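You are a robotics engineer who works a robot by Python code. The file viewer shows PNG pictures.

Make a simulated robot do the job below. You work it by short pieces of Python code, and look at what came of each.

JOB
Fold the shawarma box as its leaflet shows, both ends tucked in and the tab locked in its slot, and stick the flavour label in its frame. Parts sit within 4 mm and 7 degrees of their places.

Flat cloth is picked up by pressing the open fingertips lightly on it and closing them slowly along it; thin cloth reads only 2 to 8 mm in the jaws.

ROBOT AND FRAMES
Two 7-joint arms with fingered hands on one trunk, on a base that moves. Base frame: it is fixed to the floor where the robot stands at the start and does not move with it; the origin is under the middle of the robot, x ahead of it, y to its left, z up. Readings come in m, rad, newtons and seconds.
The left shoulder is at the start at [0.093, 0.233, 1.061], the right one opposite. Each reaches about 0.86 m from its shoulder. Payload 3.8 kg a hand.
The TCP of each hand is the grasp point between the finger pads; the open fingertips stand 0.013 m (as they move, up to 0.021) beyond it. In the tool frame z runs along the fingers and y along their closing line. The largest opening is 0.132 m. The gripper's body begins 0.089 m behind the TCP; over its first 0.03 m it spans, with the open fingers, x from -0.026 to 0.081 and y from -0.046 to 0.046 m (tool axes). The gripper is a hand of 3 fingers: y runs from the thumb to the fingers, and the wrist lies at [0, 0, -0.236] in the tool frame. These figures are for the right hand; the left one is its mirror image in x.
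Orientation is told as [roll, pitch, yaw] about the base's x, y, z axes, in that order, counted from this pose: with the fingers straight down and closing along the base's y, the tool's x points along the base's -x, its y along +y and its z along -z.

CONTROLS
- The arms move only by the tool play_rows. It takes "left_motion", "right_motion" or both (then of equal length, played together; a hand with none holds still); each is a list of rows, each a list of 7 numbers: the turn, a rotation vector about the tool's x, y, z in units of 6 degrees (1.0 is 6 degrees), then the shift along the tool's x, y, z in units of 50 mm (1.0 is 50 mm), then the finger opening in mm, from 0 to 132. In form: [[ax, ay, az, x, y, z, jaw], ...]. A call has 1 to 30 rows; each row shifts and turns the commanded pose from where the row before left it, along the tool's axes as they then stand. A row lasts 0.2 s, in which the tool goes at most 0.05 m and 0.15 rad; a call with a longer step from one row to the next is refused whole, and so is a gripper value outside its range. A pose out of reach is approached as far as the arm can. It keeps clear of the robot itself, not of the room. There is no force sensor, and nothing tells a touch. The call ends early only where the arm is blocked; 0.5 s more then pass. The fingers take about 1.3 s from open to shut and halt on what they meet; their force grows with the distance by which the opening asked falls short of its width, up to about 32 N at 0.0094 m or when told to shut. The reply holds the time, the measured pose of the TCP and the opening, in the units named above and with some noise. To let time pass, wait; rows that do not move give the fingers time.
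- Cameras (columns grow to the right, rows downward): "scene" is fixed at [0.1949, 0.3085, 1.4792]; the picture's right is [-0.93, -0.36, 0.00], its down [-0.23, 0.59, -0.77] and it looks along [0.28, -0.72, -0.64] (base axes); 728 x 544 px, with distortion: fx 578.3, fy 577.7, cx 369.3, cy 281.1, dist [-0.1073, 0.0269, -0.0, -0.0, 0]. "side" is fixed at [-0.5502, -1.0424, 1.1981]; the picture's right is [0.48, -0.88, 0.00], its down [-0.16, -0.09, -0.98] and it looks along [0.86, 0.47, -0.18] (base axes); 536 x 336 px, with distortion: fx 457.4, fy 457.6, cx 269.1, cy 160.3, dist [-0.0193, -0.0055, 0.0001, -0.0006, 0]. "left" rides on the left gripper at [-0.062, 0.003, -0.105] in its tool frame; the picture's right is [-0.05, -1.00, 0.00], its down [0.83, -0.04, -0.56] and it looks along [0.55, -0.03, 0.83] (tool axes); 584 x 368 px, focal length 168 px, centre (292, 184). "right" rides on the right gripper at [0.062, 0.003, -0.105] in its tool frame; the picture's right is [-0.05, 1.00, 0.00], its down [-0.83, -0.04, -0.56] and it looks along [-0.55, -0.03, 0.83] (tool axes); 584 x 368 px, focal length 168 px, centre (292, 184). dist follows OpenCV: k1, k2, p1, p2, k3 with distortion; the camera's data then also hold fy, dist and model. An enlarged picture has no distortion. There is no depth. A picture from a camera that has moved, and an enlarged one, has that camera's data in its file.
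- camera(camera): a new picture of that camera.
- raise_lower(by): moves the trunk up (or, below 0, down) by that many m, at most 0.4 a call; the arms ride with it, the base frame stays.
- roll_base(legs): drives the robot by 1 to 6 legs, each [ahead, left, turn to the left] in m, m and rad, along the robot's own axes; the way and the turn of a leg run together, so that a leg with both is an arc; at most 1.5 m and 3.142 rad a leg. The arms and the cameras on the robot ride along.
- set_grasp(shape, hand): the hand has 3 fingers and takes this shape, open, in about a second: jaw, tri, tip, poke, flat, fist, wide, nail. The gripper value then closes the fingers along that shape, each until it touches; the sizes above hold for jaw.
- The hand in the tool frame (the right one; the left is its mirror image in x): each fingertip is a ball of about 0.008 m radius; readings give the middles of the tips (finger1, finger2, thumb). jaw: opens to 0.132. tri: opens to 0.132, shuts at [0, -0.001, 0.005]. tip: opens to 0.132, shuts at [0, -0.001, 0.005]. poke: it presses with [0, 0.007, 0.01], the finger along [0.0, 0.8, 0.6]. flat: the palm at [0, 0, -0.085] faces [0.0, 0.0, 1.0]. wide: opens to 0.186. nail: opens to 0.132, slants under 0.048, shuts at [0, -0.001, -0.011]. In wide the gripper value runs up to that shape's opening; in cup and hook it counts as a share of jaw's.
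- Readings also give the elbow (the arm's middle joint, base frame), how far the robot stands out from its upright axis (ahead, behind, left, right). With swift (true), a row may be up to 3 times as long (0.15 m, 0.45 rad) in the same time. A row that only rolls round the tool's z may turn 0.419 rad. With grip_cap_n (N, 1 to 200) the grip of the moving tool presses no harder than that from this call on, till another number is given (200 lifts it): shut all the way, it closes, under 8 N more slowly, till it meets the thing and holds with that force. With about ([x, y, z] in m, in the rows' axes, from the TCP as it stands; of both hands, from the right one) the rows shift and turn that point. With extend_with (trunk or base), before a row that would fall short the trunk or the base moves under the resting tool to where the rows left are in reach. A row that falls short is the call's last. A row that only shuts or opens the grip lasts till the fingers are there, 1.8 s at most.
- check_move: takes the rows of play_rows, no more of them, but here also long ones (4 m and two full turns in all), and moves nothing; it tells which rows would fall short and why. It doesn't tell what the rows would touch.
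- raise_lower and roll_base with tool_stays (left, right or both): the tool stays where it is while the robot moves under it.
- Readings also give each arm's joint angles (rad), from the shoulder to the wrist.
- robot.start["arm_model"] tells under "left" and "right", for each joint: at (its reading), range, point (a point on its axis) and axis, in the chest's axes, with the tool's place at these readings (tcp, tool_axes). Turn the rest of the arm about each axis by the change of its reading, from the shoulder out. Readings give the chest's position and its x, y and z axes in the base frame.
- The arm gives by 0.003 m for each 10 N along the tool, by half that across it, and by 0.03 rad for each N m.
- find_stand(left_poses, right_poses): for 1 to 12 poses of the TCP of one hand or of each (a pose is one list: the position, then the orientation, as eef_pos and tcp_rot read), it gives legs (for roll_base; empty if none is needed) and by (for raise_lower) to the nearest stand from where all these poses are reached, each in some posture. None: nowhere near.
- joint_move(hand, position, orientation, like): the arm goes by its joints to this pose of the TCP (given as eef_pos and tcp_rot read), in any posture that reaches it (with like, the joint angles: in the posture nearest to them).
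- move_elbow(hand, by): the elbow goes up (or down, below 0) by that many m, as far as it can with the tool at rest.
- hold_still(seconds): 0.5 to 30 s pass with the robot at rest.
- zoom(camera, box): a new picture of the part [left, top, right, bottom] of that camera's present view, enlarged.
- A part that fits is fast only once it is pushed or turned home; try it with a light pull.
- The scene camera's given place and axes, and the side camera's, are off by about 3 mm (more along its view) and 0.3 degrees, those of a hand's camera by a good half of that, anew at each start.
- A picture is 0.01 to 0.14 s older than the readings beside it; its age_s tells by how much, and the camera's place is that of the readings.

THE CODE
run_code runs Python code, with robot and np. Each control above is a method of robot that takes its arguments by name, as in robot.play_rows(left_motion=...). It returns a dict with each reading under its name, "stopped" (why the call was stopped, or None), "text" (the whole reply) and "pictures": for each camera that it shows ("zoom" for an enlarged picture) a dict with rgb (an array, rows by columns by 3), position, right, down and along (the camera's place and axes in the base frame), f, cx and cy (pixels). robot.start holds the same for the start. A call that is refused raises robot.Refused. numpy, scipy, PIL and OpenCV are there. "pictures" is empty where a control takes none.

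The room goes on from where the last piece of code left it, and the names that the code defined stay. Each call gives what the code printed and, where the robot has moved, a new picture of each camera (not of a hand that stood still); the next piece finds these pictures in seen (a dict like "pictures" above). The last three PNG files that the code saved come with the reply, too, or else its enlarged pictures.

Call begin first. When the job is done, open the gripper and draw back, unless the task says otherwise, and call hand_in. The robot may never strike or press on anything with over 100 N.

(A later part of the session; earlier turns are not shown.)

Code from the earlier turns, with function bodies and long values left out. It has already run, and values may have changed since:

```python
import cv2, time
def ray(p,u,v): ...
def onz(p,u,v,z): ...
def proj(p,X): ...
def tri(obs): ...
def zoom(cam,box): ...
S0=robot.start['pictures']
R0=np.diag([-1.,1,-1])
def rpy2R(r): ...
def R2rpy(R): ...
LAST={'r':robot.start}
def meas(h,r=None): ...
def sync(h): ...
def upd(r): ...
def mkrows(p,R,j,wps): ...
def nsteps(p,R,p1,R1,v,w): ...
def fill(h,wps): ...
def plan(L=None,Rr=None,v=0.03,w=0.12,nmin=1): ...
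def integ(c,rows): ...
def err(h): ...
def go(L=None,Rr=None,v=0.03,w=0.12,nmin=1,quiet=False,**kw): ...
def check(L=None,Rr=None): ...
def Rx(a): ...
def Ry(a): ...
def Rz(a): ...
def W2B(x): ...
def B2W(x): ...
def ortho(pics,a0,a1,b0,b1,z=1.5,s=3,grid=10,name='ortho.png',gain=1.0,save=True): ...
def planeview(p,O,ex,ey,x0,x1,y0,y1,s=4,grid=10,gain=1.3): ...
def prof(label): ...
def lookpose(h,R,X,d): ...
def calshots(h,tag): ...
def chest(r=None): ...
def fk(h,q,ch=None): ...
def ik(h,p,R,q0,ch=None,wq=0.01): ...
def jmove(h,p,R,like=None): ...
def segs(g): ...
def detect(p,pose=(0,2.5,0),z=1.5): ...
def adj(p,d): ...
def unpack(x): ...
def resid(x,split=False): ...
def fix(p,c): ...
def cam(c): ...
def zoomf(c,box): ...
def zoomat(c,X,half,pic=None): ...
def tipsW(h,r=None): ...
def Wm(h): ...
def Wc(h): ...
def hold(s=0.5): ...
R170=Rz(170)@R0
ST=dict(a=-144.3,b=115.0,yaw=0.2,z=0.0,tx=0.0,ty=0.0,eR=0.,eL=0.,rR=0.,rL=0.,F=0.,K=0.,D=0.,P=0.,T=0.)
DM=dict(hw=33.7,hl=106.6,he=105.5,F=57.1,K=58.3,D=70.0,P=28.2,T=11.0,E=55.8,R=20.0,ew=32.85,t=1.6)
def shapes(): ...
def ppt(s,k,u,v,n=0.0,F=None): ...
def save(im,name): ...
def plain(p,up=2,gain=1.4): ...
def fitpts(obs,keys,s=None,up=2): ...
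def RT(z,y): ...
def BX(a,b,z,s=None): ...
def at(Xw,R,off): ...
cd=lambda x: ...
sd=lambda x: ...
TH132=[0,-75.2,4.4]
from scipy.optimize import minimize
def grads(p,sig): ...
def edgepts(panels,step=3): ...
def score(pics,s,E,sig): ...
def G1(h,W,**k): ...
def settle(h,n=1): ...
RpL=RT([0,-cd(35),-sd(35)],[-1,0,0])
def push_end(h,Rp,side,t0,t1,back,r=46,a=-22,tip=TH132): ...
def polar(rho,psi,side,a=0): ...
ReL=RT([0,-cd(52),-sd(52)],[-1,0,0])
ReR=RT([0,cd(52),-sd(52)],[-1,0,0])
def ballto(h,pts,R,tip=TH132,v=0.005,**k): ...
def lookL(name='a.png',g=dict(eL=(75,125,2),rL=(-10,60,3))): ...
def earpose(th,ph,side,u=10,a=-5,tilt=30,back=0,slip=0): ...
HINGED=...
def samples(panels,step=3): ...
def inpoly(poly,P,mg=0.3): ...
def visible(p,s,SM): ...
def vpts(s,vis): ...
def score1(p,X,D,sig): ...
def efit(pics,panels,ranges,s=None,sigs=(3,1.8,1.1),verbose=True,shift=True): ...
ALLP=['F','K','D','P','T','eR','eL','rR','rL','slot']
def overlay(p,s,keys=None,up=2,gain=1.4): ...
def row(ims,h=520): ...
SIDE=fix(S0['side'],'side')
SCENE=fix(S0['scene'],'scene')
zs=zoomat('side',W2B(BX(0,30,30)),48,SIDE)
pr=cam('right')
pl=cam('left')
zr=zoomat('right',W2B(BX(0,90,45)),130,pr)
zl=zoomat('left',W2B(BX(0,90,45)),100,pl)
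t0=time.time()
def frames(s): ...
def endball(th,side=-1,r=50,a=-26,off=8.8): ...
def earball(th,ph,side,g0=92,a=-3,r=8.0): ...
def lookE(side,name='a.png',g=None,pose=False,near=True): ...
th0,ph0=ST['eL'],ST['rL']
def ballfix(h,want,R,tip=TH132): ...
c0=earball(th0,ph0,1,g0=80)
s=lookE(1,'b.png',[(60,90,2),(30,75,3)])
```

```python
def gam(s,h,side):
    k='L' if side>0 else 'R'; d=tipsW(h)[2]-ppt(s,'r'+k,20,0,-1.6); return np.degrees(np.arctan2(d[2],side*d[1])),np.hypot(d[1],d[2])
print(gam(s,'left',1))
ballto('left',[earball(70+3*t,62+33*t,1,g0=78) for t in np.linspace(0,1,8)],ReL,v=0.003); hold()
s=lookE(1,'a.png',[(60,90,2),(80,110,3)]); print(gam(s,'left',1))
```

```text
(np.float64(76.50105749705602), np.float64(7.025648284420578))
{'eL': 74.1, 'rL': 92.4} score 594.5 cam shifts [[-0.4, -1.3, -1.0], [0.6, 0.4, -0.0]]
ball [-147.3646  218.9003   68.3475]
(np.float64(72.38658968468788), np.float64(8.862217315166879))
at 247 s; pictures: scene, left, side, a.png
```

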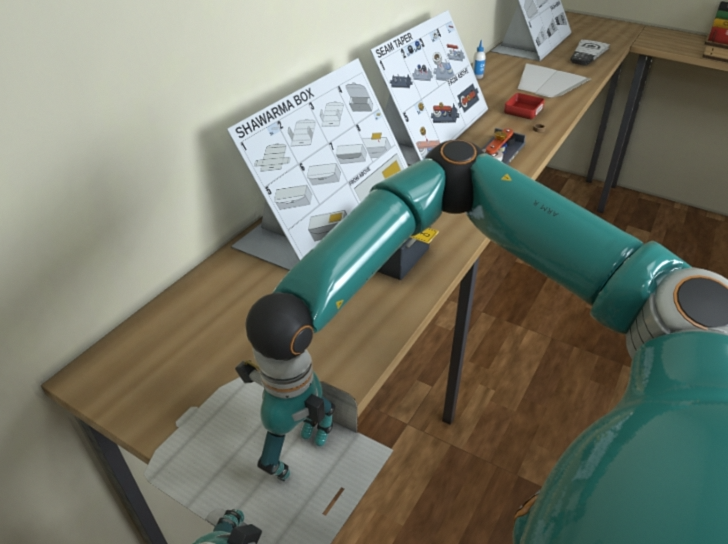

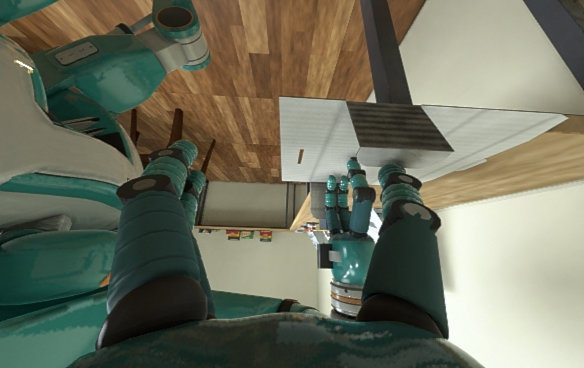

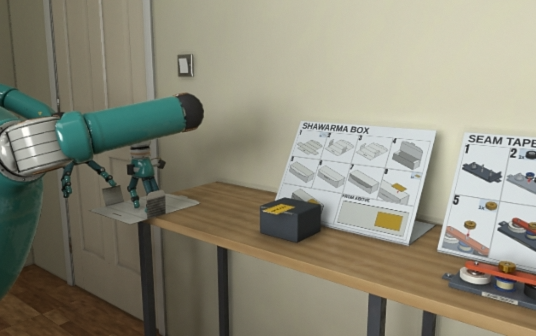

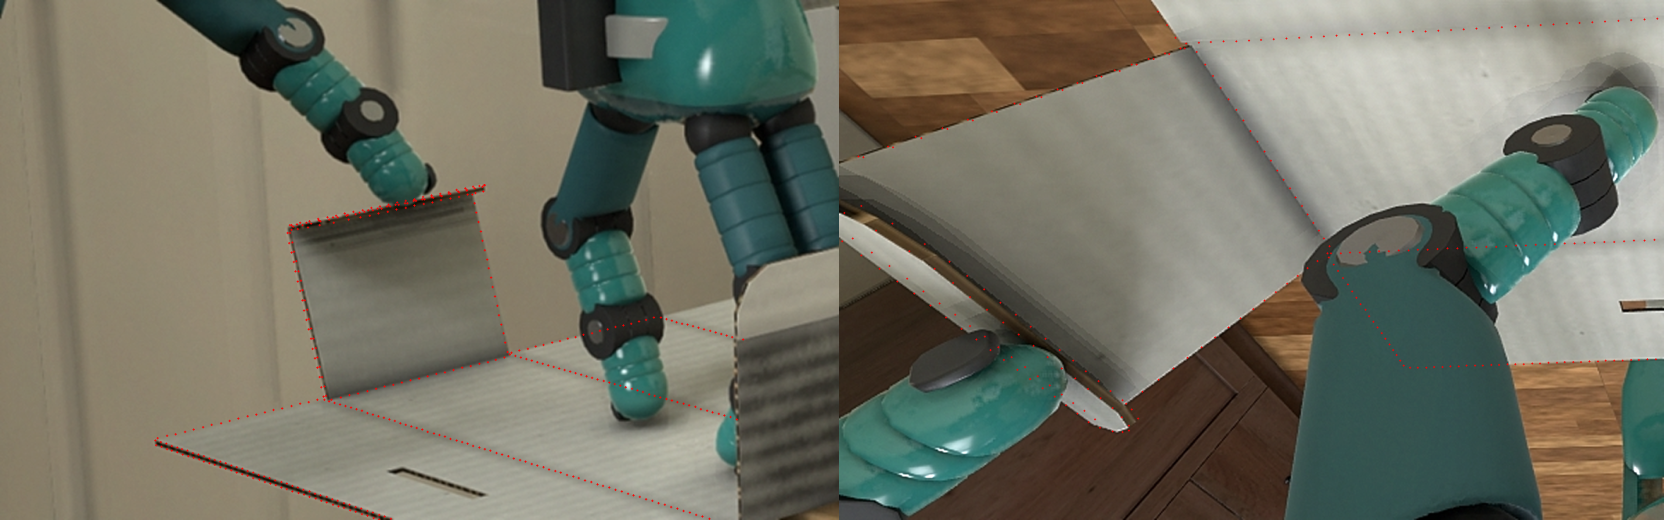

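```python
ballto('left',[earball(73,p,1,g0=78) for p in np.linspace(99,127,8)],ReL,v=0.003); hold()
s=lookE(1,'a.png',[(60,90,2),(110,135,3)])
ballto('left',[earball(73,p,1,g0=78) for p in np.linspace(122,85,6)]+[earball(73,85,1,g0=78)+[0,5,15]],ReL,v=0.005); hold()
s=lookE(1,'b.png',[(60,90,2),(70,100,3)]); ST.update(s)
```

```text
{'eL': 72.7, 'rL': 125.2} score 554.4 cam shifts [[-0.4, -1.1, -1.2], [1.2, -0.2, 0.6]]
ball [-145.341   219.3882   59.6802]
{'eL': 72.8, 'rL': 85.2} score 583.6 cam shifts [[0.5, -1.0, -0.5], [0.9, -0.3, 0.2]]
ball [-147.2531  224.7436   86.0238]
at 253 s; pictures: scene, left, side, a.png, b.png
```

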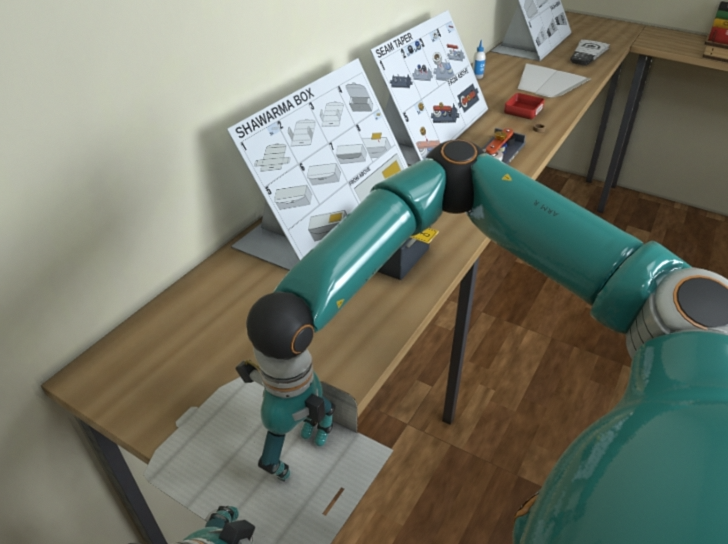

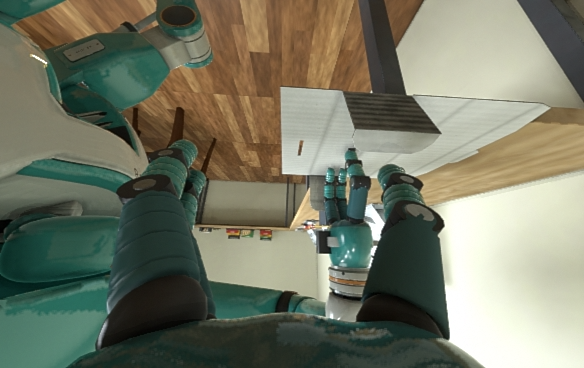

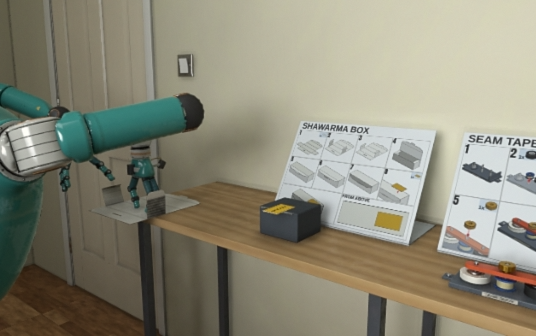

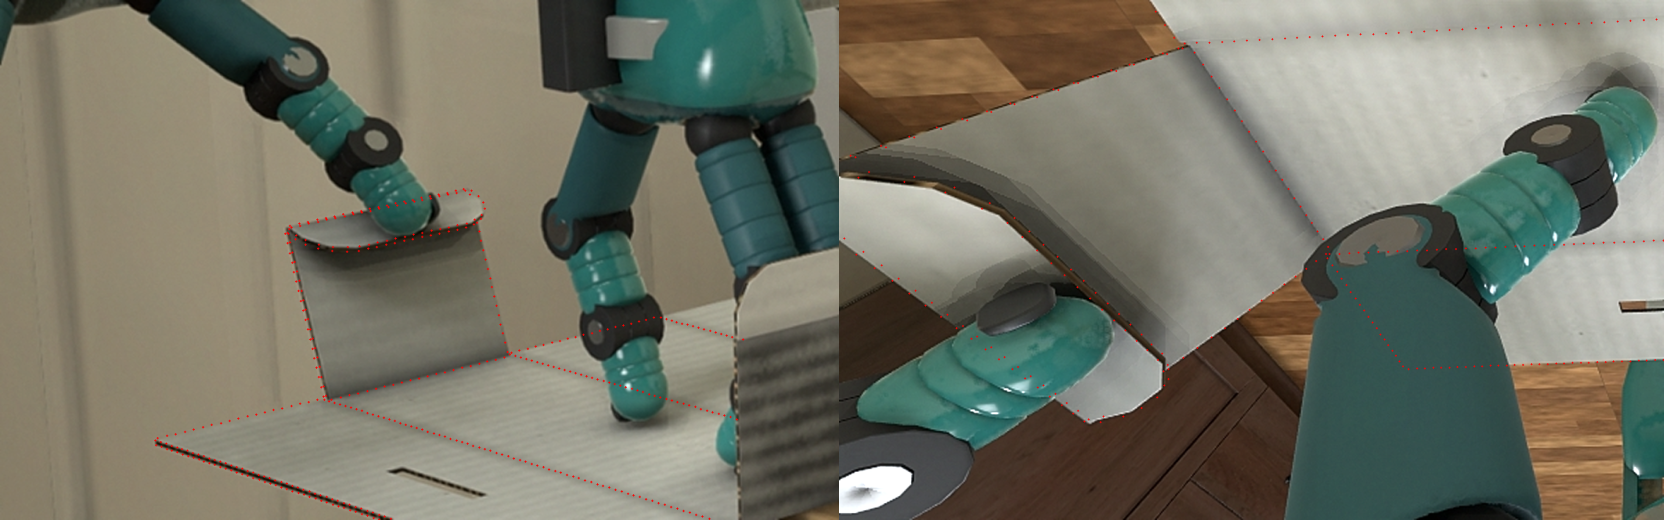

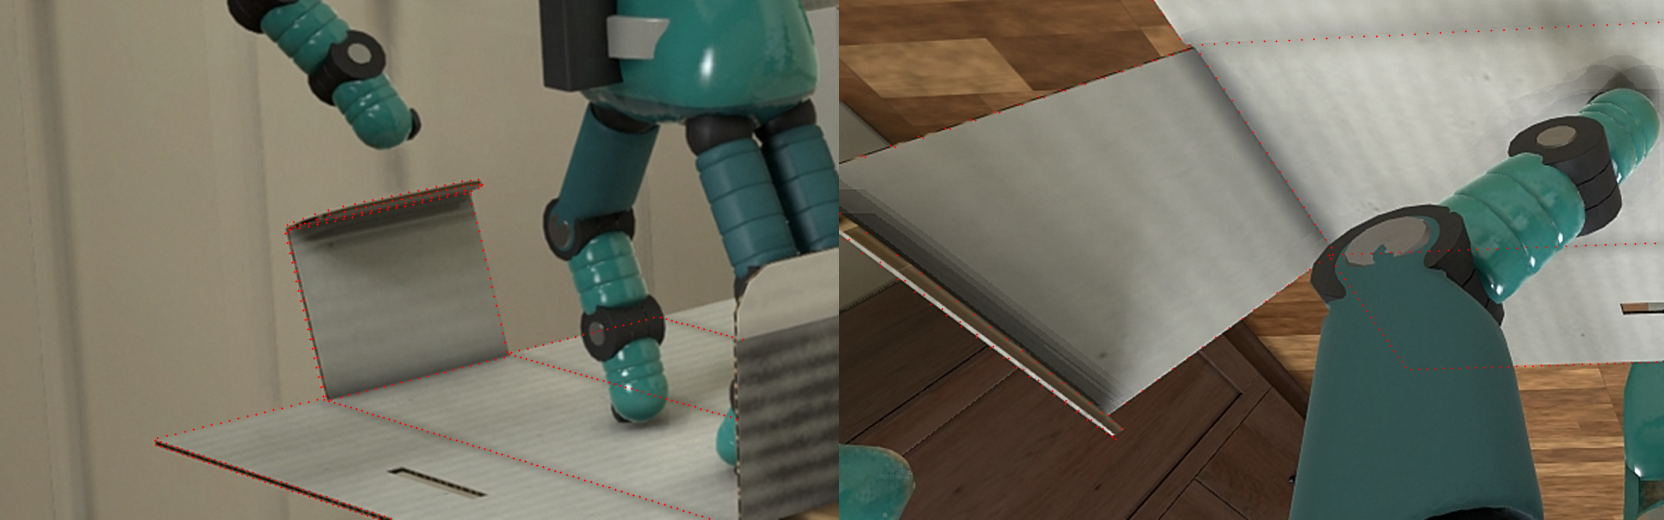

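```python
ballto('left',[earball(73,85,1,g0=78)+[0,0,5]]+[earball(73,p,1,g0=78) for p in np.linspace(88,132.5,11)],ReL,v=0.003); hold()
s=lookE(1,'a.png',[(60,90,2),(115,140,3)])
ballto('left',[earball(73,p,1,g0=78) for p in np.linspace(127,88,6)]+[earball(73,88,1,g0=78)+[0,5,15]],ReL,v=0.005); hold()
s=lookE(1,'b.png',[(60,90,2),(75,100,3)]); ST.update(s)
ballto('left',[polar(85,55,1,-12)],ReL,v=0.01); ballto('left',[endball(55,1,46,-12)],RpL,v=0.01); settle('left')
ballto('left',[endball(t,1,44,-12) for t in np.linspace(65,127,14)],RpL,v=0.005); hold()
s=lookE(1,'a.png',[(115,135,2),(75,100,3)])
ballto('left',[endball(t,1,44,-12) for t in np.linspace(120,66,8)],RpL,v=0.005); hold(1)
s=lookE(1,'c.png',[(75,100,2),(75,100,3)]); ST.update(s)
```

```text
{'eL': 71.2, 'rL': 130.5} score 554.0 cam shifts [[0.0, 0.8, -1.2], [-0.4, -0.9, 0.2]]
ball [-146.0926  221.0232   56.3427]
{'eL': 69.9, 'rL': 93.4} score 581.3 cam shifts [[0.1, 0.6, -1.0], [0.7, -1.0, 0.7]]
ball [-145.1673  227.0006   84.1663]
{'eL': 127.4, 'rL': 95.9} score 393.6 cam shifts [[0.9, -0.4, -0.1], [-0.0, -0.7, 0.9]]
ball [-154.0078  201.982    41.5514]
{'eL': 87.4, 'rL': 93.5} score 556.1 cam shifts [[0.2, 0.6, -0.9], [-0.0, -0.5, 0.8]]
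ball [-156.3231  246.3853   36.6974]
at 273 s; pictures: scene, left, side, b.png, a.png, c.png
```

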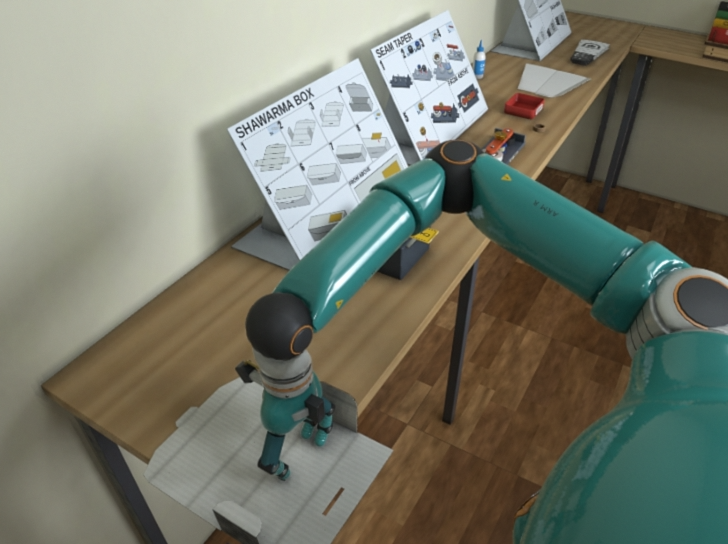

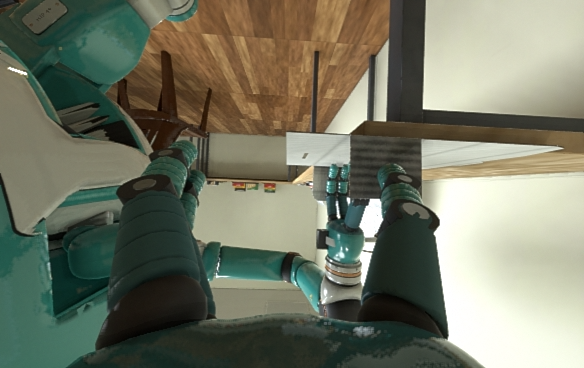

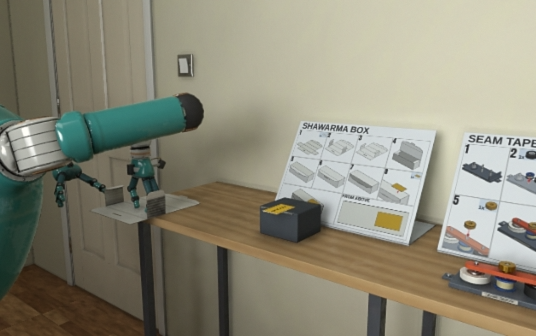

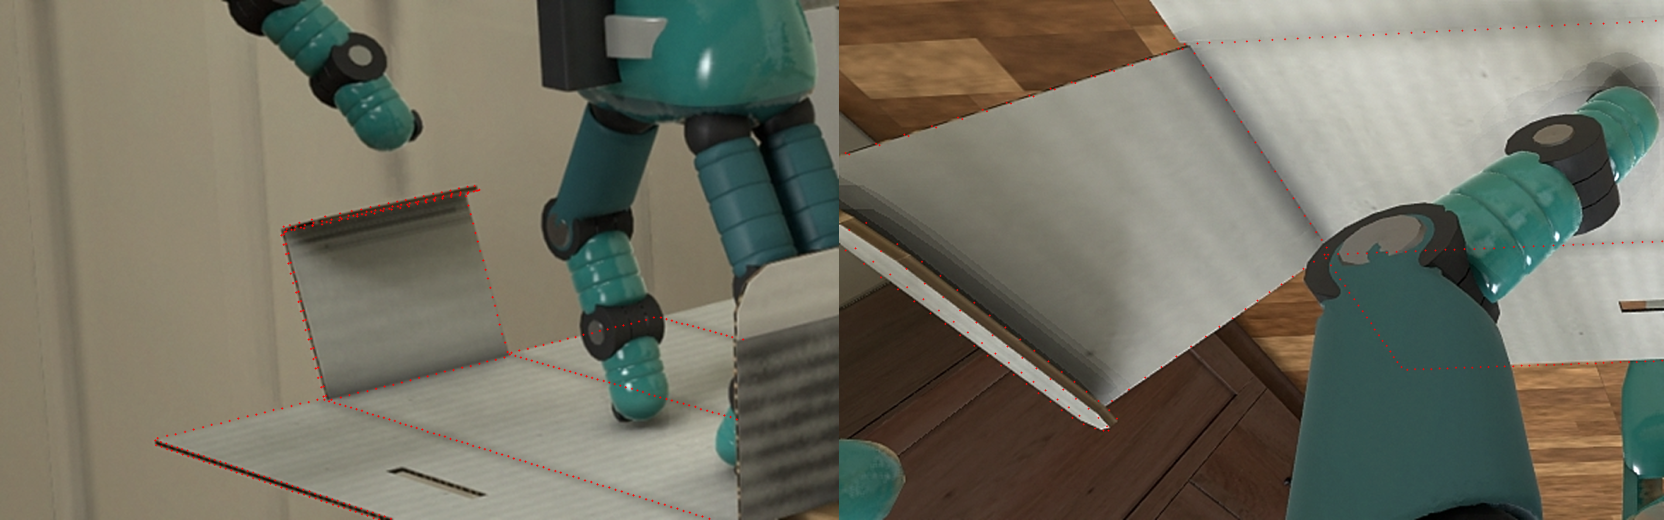

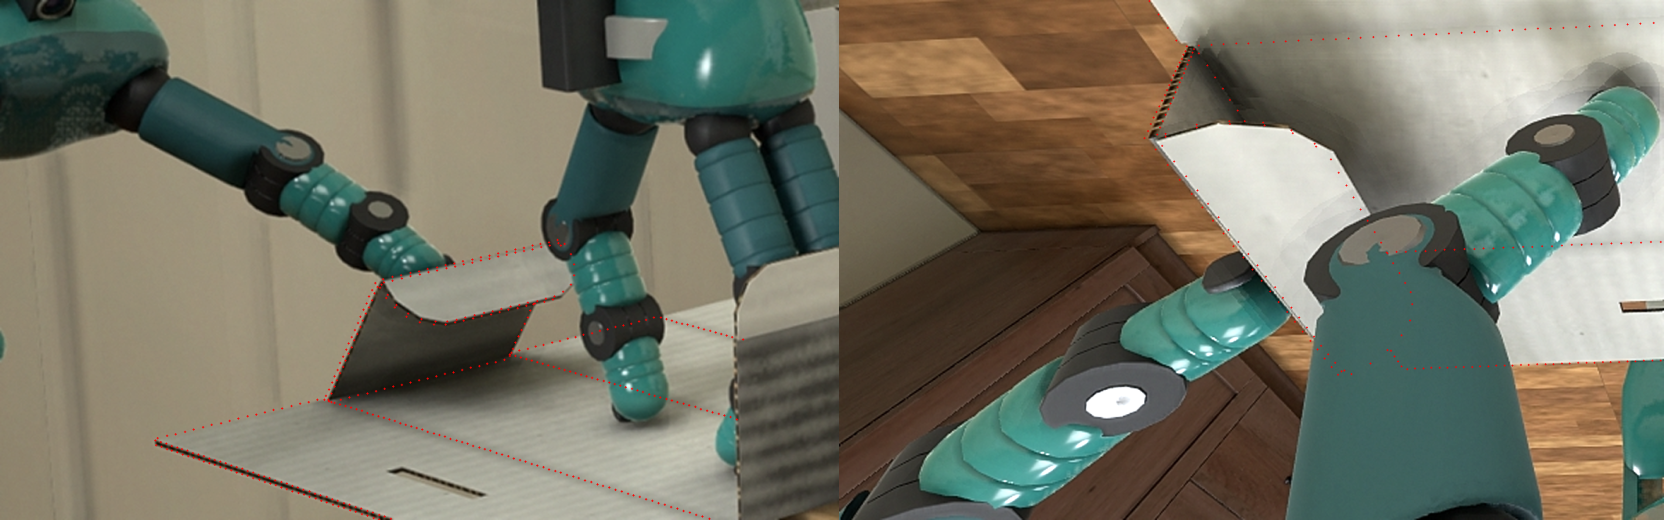

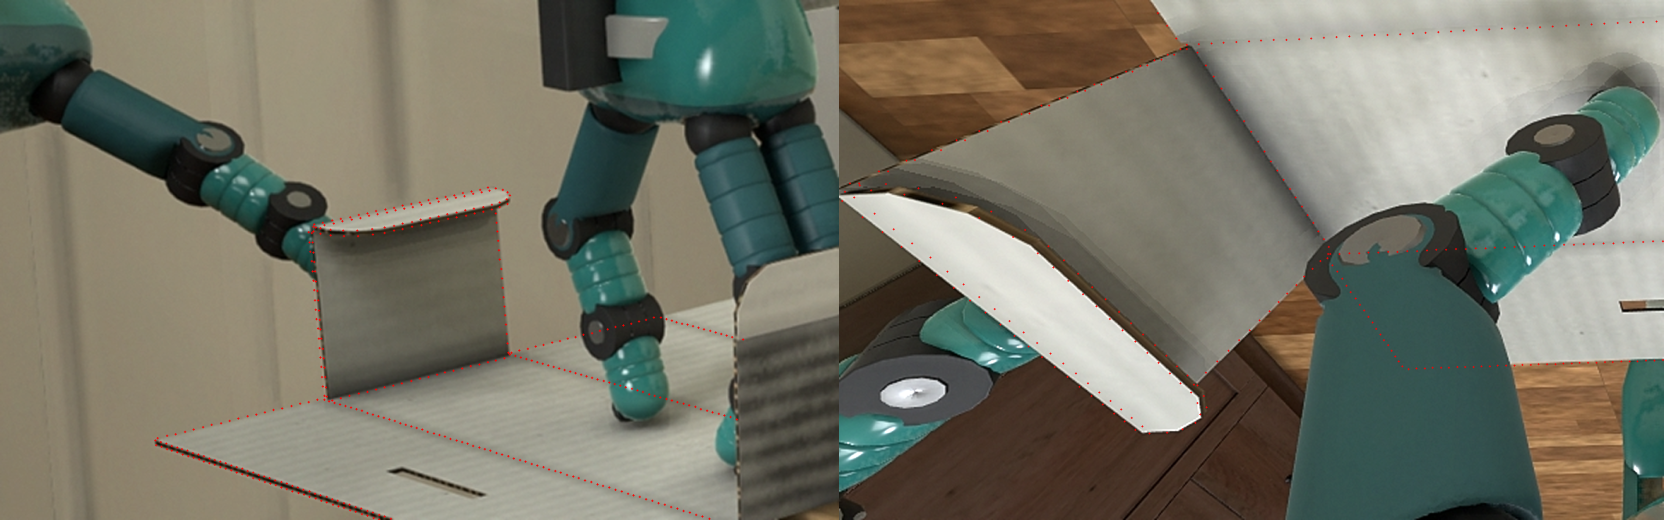

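```python
ballto('left',[endball(t,1,44,-12) for t in np.linspace(80,129.5,11)],RpL,v=0.005); hold()
ballto('left',[endball(t,1,44,-12) for t in np.linspace(122,66,8)],RpL,v=0.005); hold(1)
s=lookE(1,'a.png',[(75,100,2),(75,100,3)])
hold(25)
s=lookE(1,'a.png',[(75,100,2),(75,100,3)]); ST.update(s)
```

```text
{'eL': 93.8, 'rL': 94.1} score 541.3 cam shifts [[0.3, 0.6, -1.1], [0.1, -0.6, 0.7]]
ball [-152.6166  247.4241   38.5033]
{'eL': 93.8, 'rL': 94.0} score 543.7 cam shifts [[0.3, 0.4, -1.0], [0.1, -0.9, 0.7]]
ball [-152.6166  247.4241   38.5033]
at 306 s; pictures: scene, side, a.png
```

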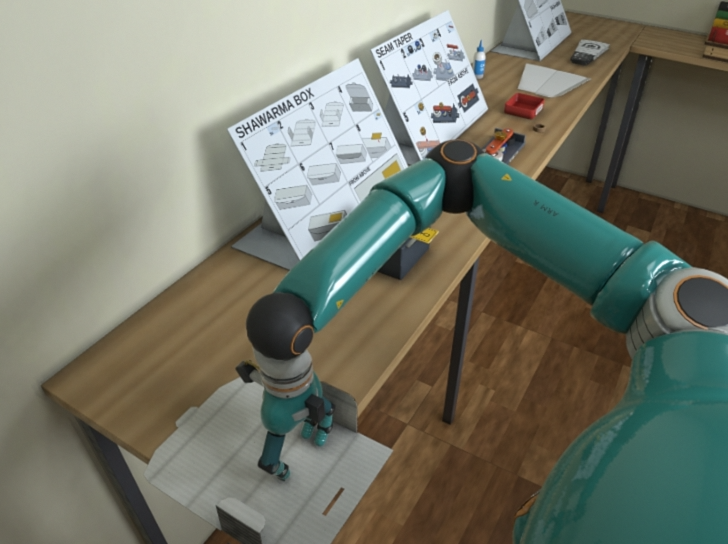

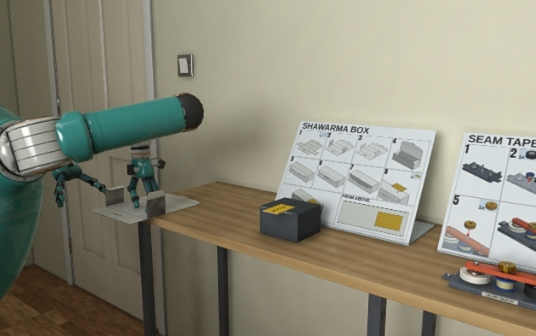

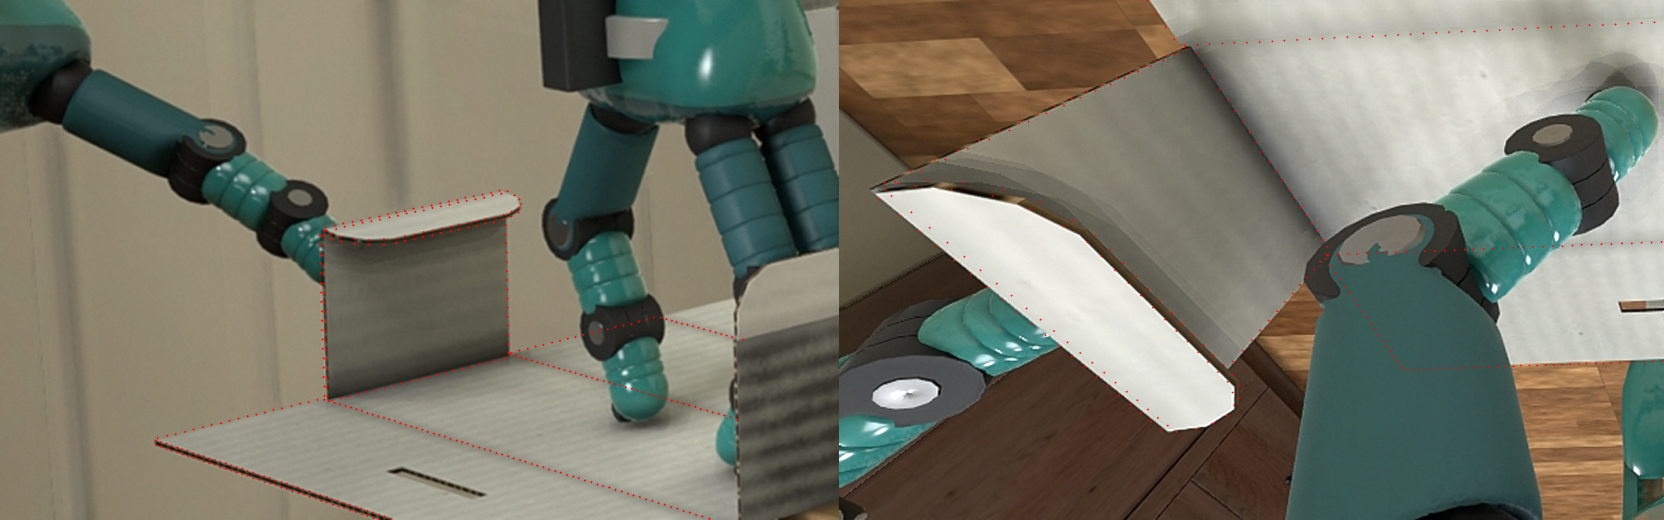

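```python
Rh=RT([sd(20),0,-cd(20)],[0,1,0]); NT=[0,-31,-11.5]
ballto('left',[polar(110,50,1,-12)],RpL,v=0.015)
WL=[(W2B(BX(-70,170,160)),RT([0.3,-0.2,-0.9],[-0.7,1,0]),46),(at(BX(-10,68,110),Rh,NT),Rh,46)]
check(L=WL+[(at(BX(-10,68,40),Rh,NT),Rh)]); go(L=WL)
upd(robot.set_grasp(shape='nail',hand='left')); print(LAST['r']['left_gripper_width'])
go(L=[(None,None,60)],quiet=True); go(L=[(None,None,46)],quiet=True); settle('left'); print(LAST['r']['left_fingertips'],LAST['r']['left_gripper_width'])
NT=np.array(LAST['r']['left_fingertips'][2])*1000
ballto('left',[BX(-10,68,70),BX(-10,68,40),BX(-10,85,40)],Rh,tip=NT,v=0.008); hold()
s=lookE(1,'a.png',[(85,100,2),(85,100,3)]); print(ppt(ST,'rL',17,-10,8))
```

```text
every row is in reach
left fingertips at the last pose, as now bent (base frame): [[0.472, 0.13, 0.829], [0.449, 0.133, 0.82], [0.435, -0.015, 0.826]]
left t 311.4 pos [0.4454 0.0589 0.8995] err mm [-0.6  0.5  0.3] deg [-0.1 -0.1  0.1] w 0.0455
0.1231
[[-0.0114, 0.0315, -0.0097], [0.0118, 0.0317, -0.011], [-0.0002, -0.0319, -0.0123]] 0.0452
{'eL': 93.7, 'rL': 93.1} score 403.1 cam shifts [[0.3, 0.6, -0.9], [-0.2, -1.4, -0.4]]
ball [-151.8637  199.4105   40.0009]
[-153.2436  200.8451   45.4644]
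at 320 s; pictures: scene, left, side, a.png
```

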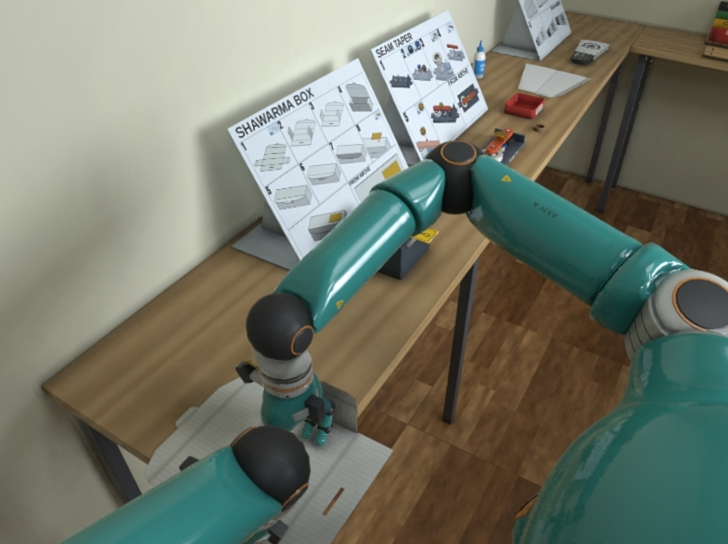

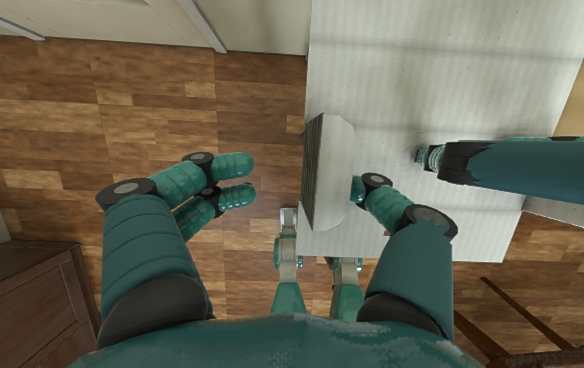

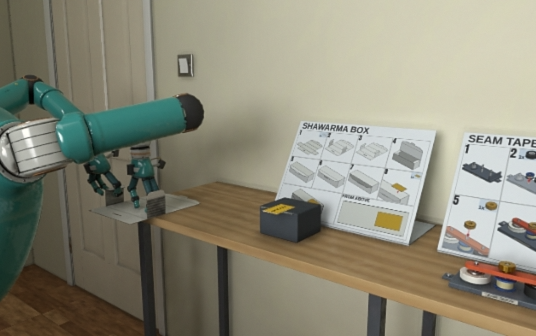

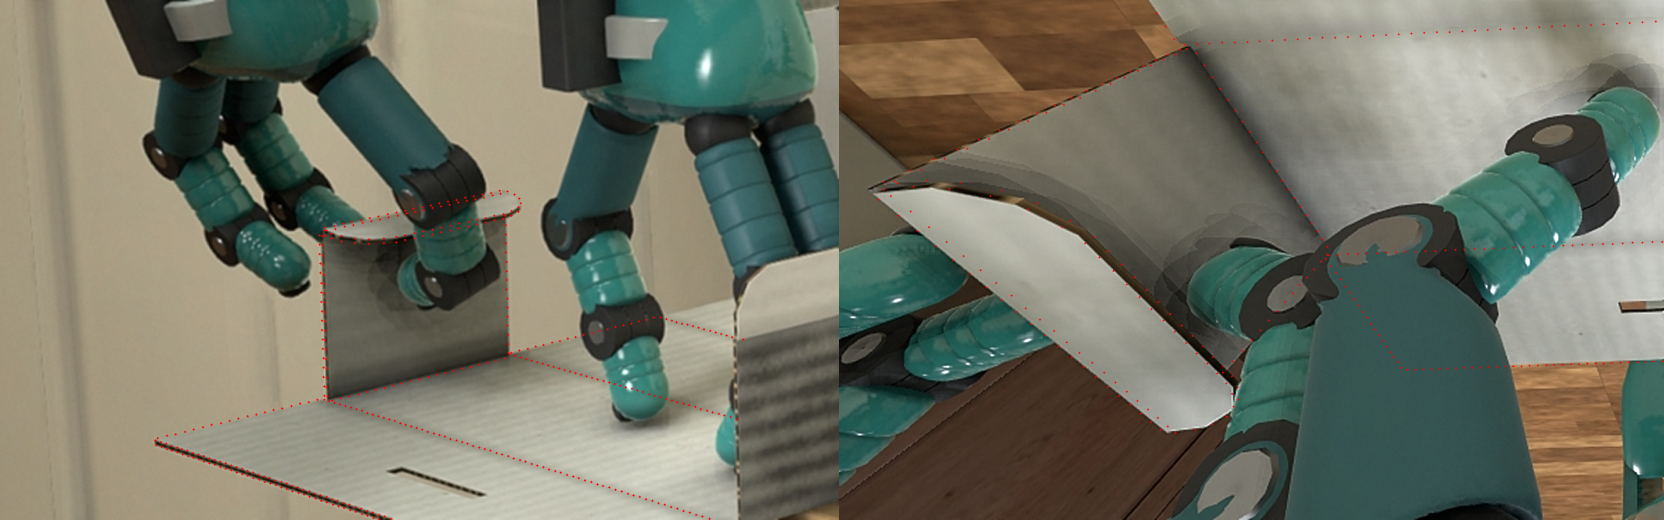

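```python
ballto('left',[BX(-10,85,44),BX(-10,87.5,47.3)],Rh,tip=NT,v=0.0015); hold()
s=lookE(1,'a.png',[(82,100,2),(82,100,3)])
ballto('left',[BX(-10,86.5,40)],Rh,tip=NT,v=0.003); hold()
s=lookE(1,'b.png',[(82,100,2),(82,100,3)])
```

```text
{'eL': 89.9, 'rL': 89.1} score 411.5 cam shifts [[0.4, -0.0, -0.5], [-0.2, -0.1, 0.7]]
ball [-153.2016  201.8147   46.6009]
{'eL': 90.0, 'rL': 88.9} score 405.7 cam shifts [[0.2, 0.6, -0.9], [1.3, -0.2, 0.4]]
ball [-151.3942  201.9303   39.8009]
at 324 s; pictures: scene, side, a.png, b.png
```

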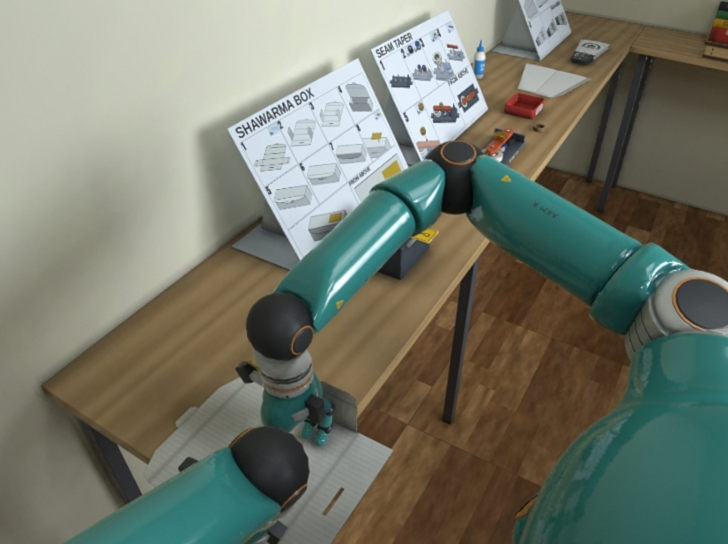

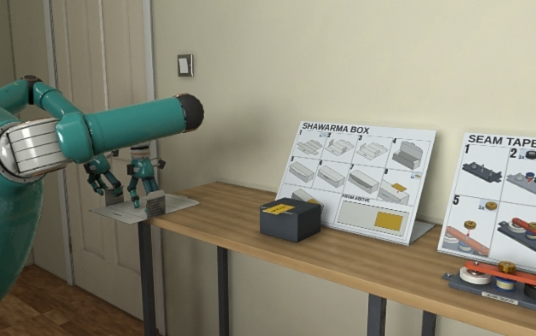

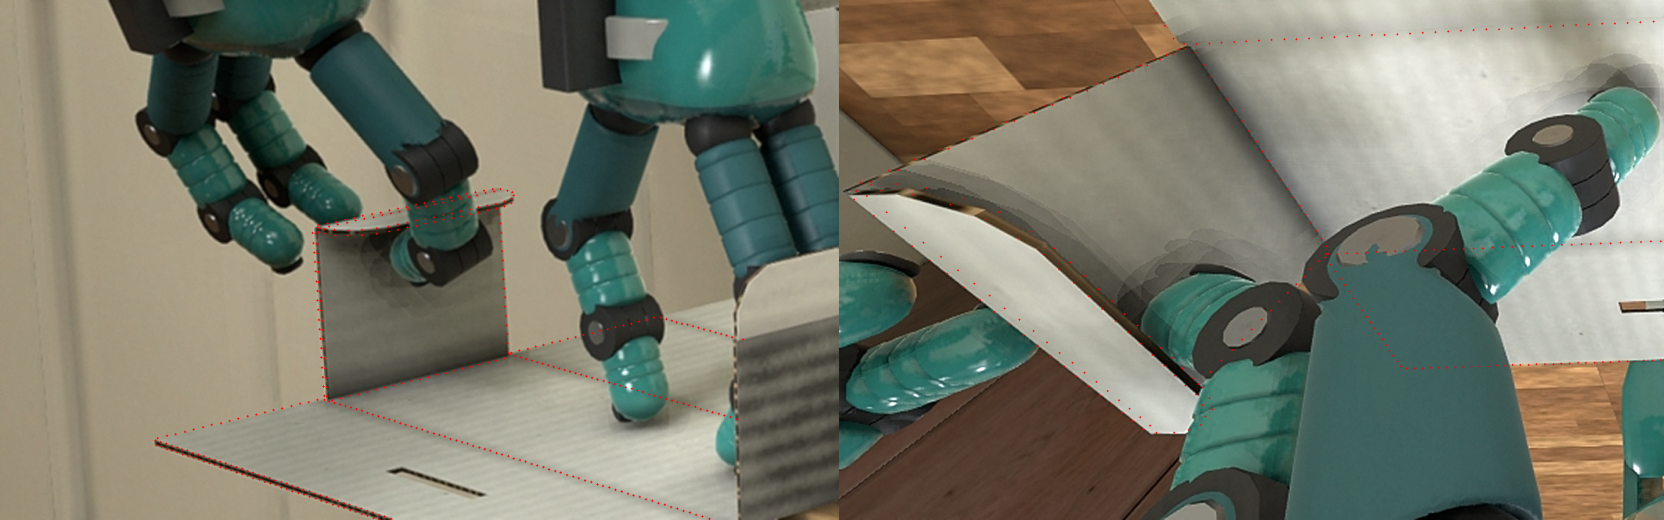

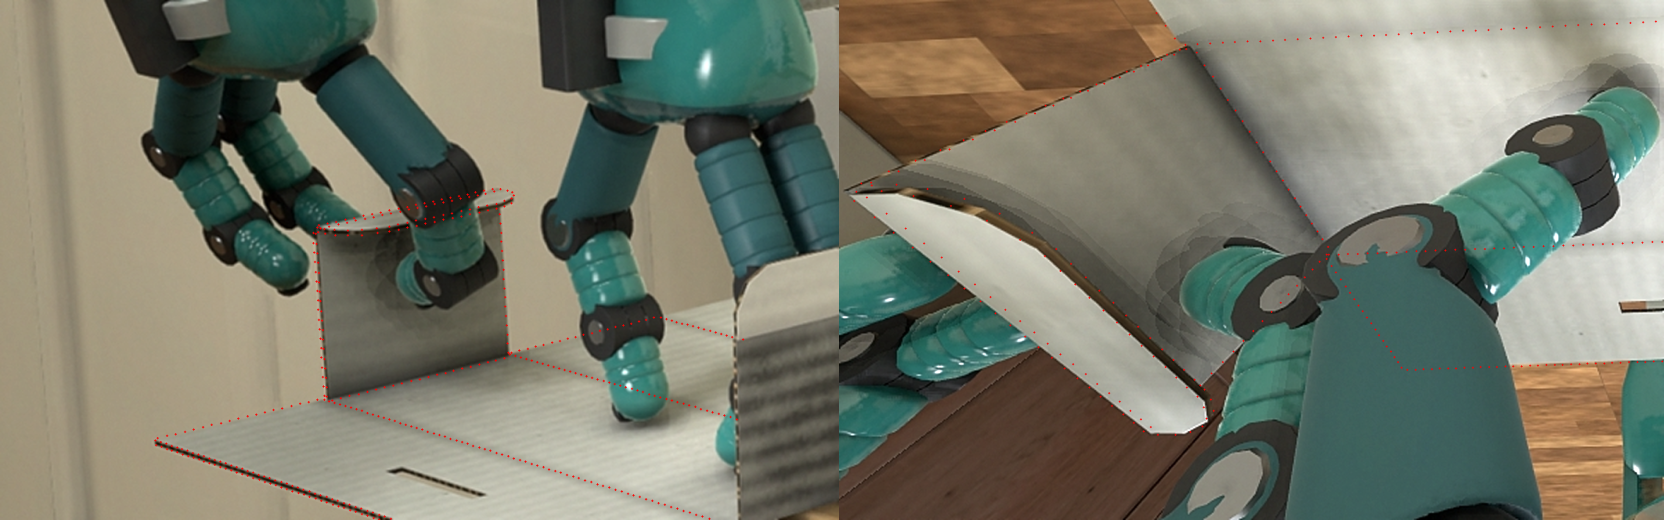

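```python
ST.update(eL=90,rL=89)
ballto('left',[BX(-10,68,40),BX(-10,68,80),BX(-20,110,130)],Rh,tip=NT,v=0.01)
upd(robot.set_grasp(shape='jaw',hand='left'))
go(Rr=[(W2B(BX(12,-28,30)),R170,50)],v=0.006,quiet=True)
go(Rr=[(W2B(BX(12,-28,125)),R170,50),(W2B(BX(-40,-140,140)),RT([0.3,0,-0.9],[0,-1,0]),40)],quiet=True)
Rm10=Rz(-10)@R0
go(L=[(W2B(BX(12,15,125)),Rm10,30),(W2B(BX(12,15,30)),Rm10,30)]); settle('left')
go(L=[(W2B(BX(12,15,13)),Rm10,30)],v=0.004)
p0,Rq=earpose(87,0,-1,back=45)
check(Rr=[(p0,Rq,40),(*earpose(87,0,-1),40),(*earpose(52,74,-1),40)])
go(Rr=[(p0,Rq,40)]); settle('right')
s=lookE(-1,'a.png',[(78,98,2),(-8,10,3)],pose=True); ST.update(s)
```

```text
left t 333.2 pos [ 0.4491 -0.0288  0.8309] err mm [ 0.1 -1.3  0.9] deg [ 0.1 -0.2  0. ] w 0.0316
left t 335.3 pos [ 0.4503 -0.0271  0.816 ] err mm [1.3 0.4 3. ] deg [-0.1  0.1  0.1] w 0.0302
every row is in reach
right fingertips at the last pose, as now bent (base frame): [[0.412, -0.192, 0.873], [0.39, -0.196, 0.864], [0.408, -0.148, 0.836]]
right t 336.5 pos [ 0.3839 -0.1449  0.9093] err mm [-1.9 -0.5  0.2] deg [-0.1  0.1 -0.1] w 0.0406
{'eR': 87.7, 'rR': -2.8, 'a': -144.0, 'b': 115.1, 'yaw': -0.1} score 370.2 cam shifts [[-0.8, 1.0, -0.4], [-0.3, 0.7, -1.0]]
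ball [-170.011    32.7319  106.4309]
at 338 s; pictures: scene, right, left, side, a.png
```

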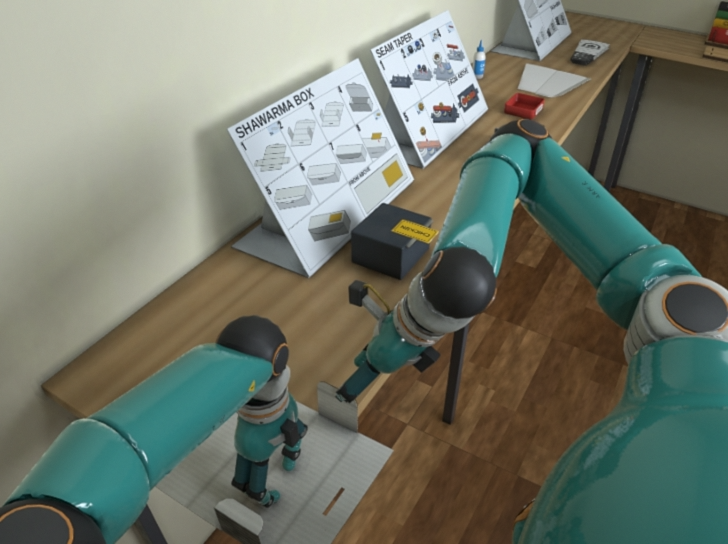

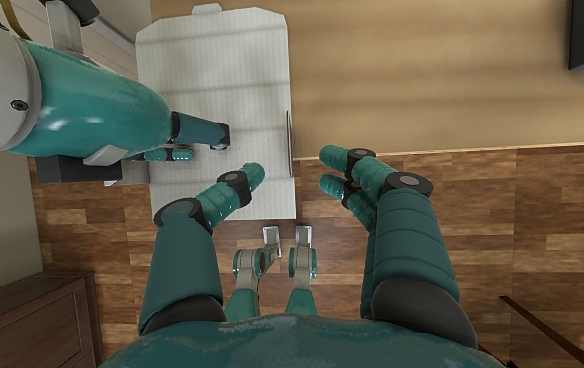

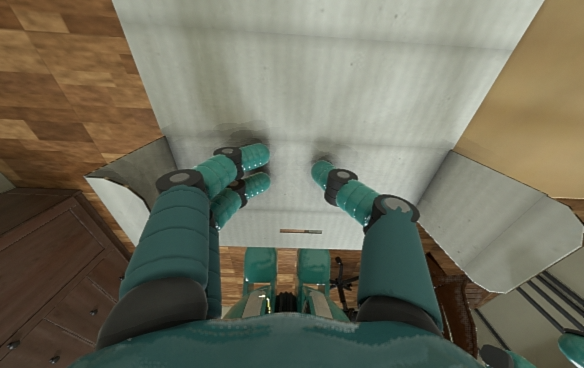

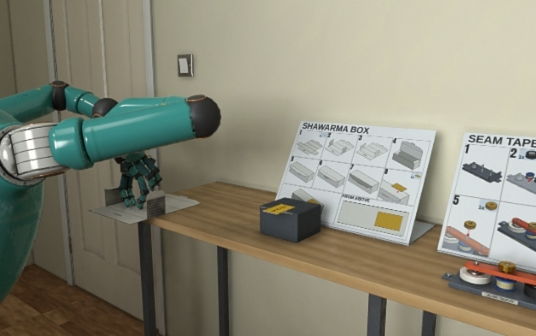

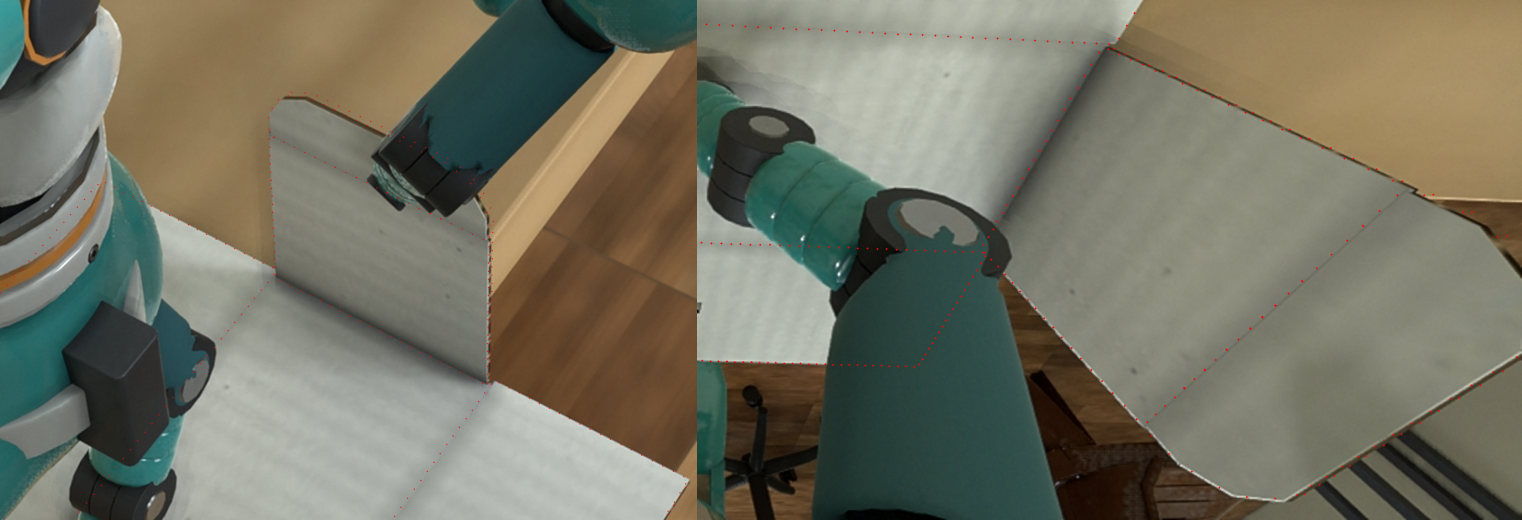

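```python
ST.update(rR=0)
go(Rr=[(*earpose(87.5,0,-1),40)],v=0.008)
go(Rr=[(None,None,0)],grip_cap_n=13,quiet=True); hold(); print(LAST['r']['right_fingertips'])
go(Rr=[(*earpose(87.5-37.5*t,72*t,-1),0) for t in np.linspace(1/12,1,12)],v=0.004,w=0.05); hold()
s=lookE(-1,'a.png',[(42,62,2),(40,80,3)])
go(Rr=[(*earpose(50+26*t,72-36*t,-1),0) for t in np.linspace(0.125,1,8)],v=0.005,w=0.06,quiet=True)
go(Rr=[(None,None,40)],grip_cap_n=6,quiet=True); hold()
go(Rr=[(*earpose(76,36,-1,back=35),40)],v=0.008,quiet=True)
go(Rr=[(W2B(BX(-60,-150,150)),RT([0.3,0.2,-0.9],[-0.7,-1,0]),132),(at(earball(76,34,-1)+[0,-10,35],ReR,TH132),ReR,132)])
ballto('right',[earball(76,34,-1,g0=80)+[0,0,12]],ReR,v=0.01); settle('right')
s=lookE(-1,'b.png',[(60,90,2),(15,50,3)],pose=True); ST.update(s)
```

```text
right t 339.2 pos [ 0.4077 -0.1455  0.8685] err mm [-0.4 -0.2 -1.8] deg [ 0.3  0.  -0.2] w 0.0406
[[0.0117, 0.0054, 0.0042], [-0.0128, 0.0047, 0.0053], [-0.0002, -0.0083, 0.0038]]
right t 347.1 pos [ 0.403  -0.1718  0.8567] err mm [-0.6 -1.4  1.5] deg [-0.2 -0.4  0.1] w 0.0
{'eR': 49.9, 'rR': 70.8} score 185.9 cam shifts [[-0.7, 2.2, -1.3], [-0.3, -0.4, -0.1]]
ball [-150.8483  -14.6616   50.7242]
right t 357.3 pos [ 0.3357 -0.15    0.9199] err mm [ 0.5 -0.5 -0.6] deg [ 0.3  0.  -0.1] w 0.1318
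{'eR': 81.9, 'rR': 37.3, 'a': -147.2, 'b': 109.0, 'yaw': 1.6} score 489.8 cam shifts [[0.2, 0.7, -1.0], [1.3, 0.4, 0.6]]
ball [-149.5038    1.2476   95.1796]
at 360 s; pictures: scene, right, side, a.png, b.png
```

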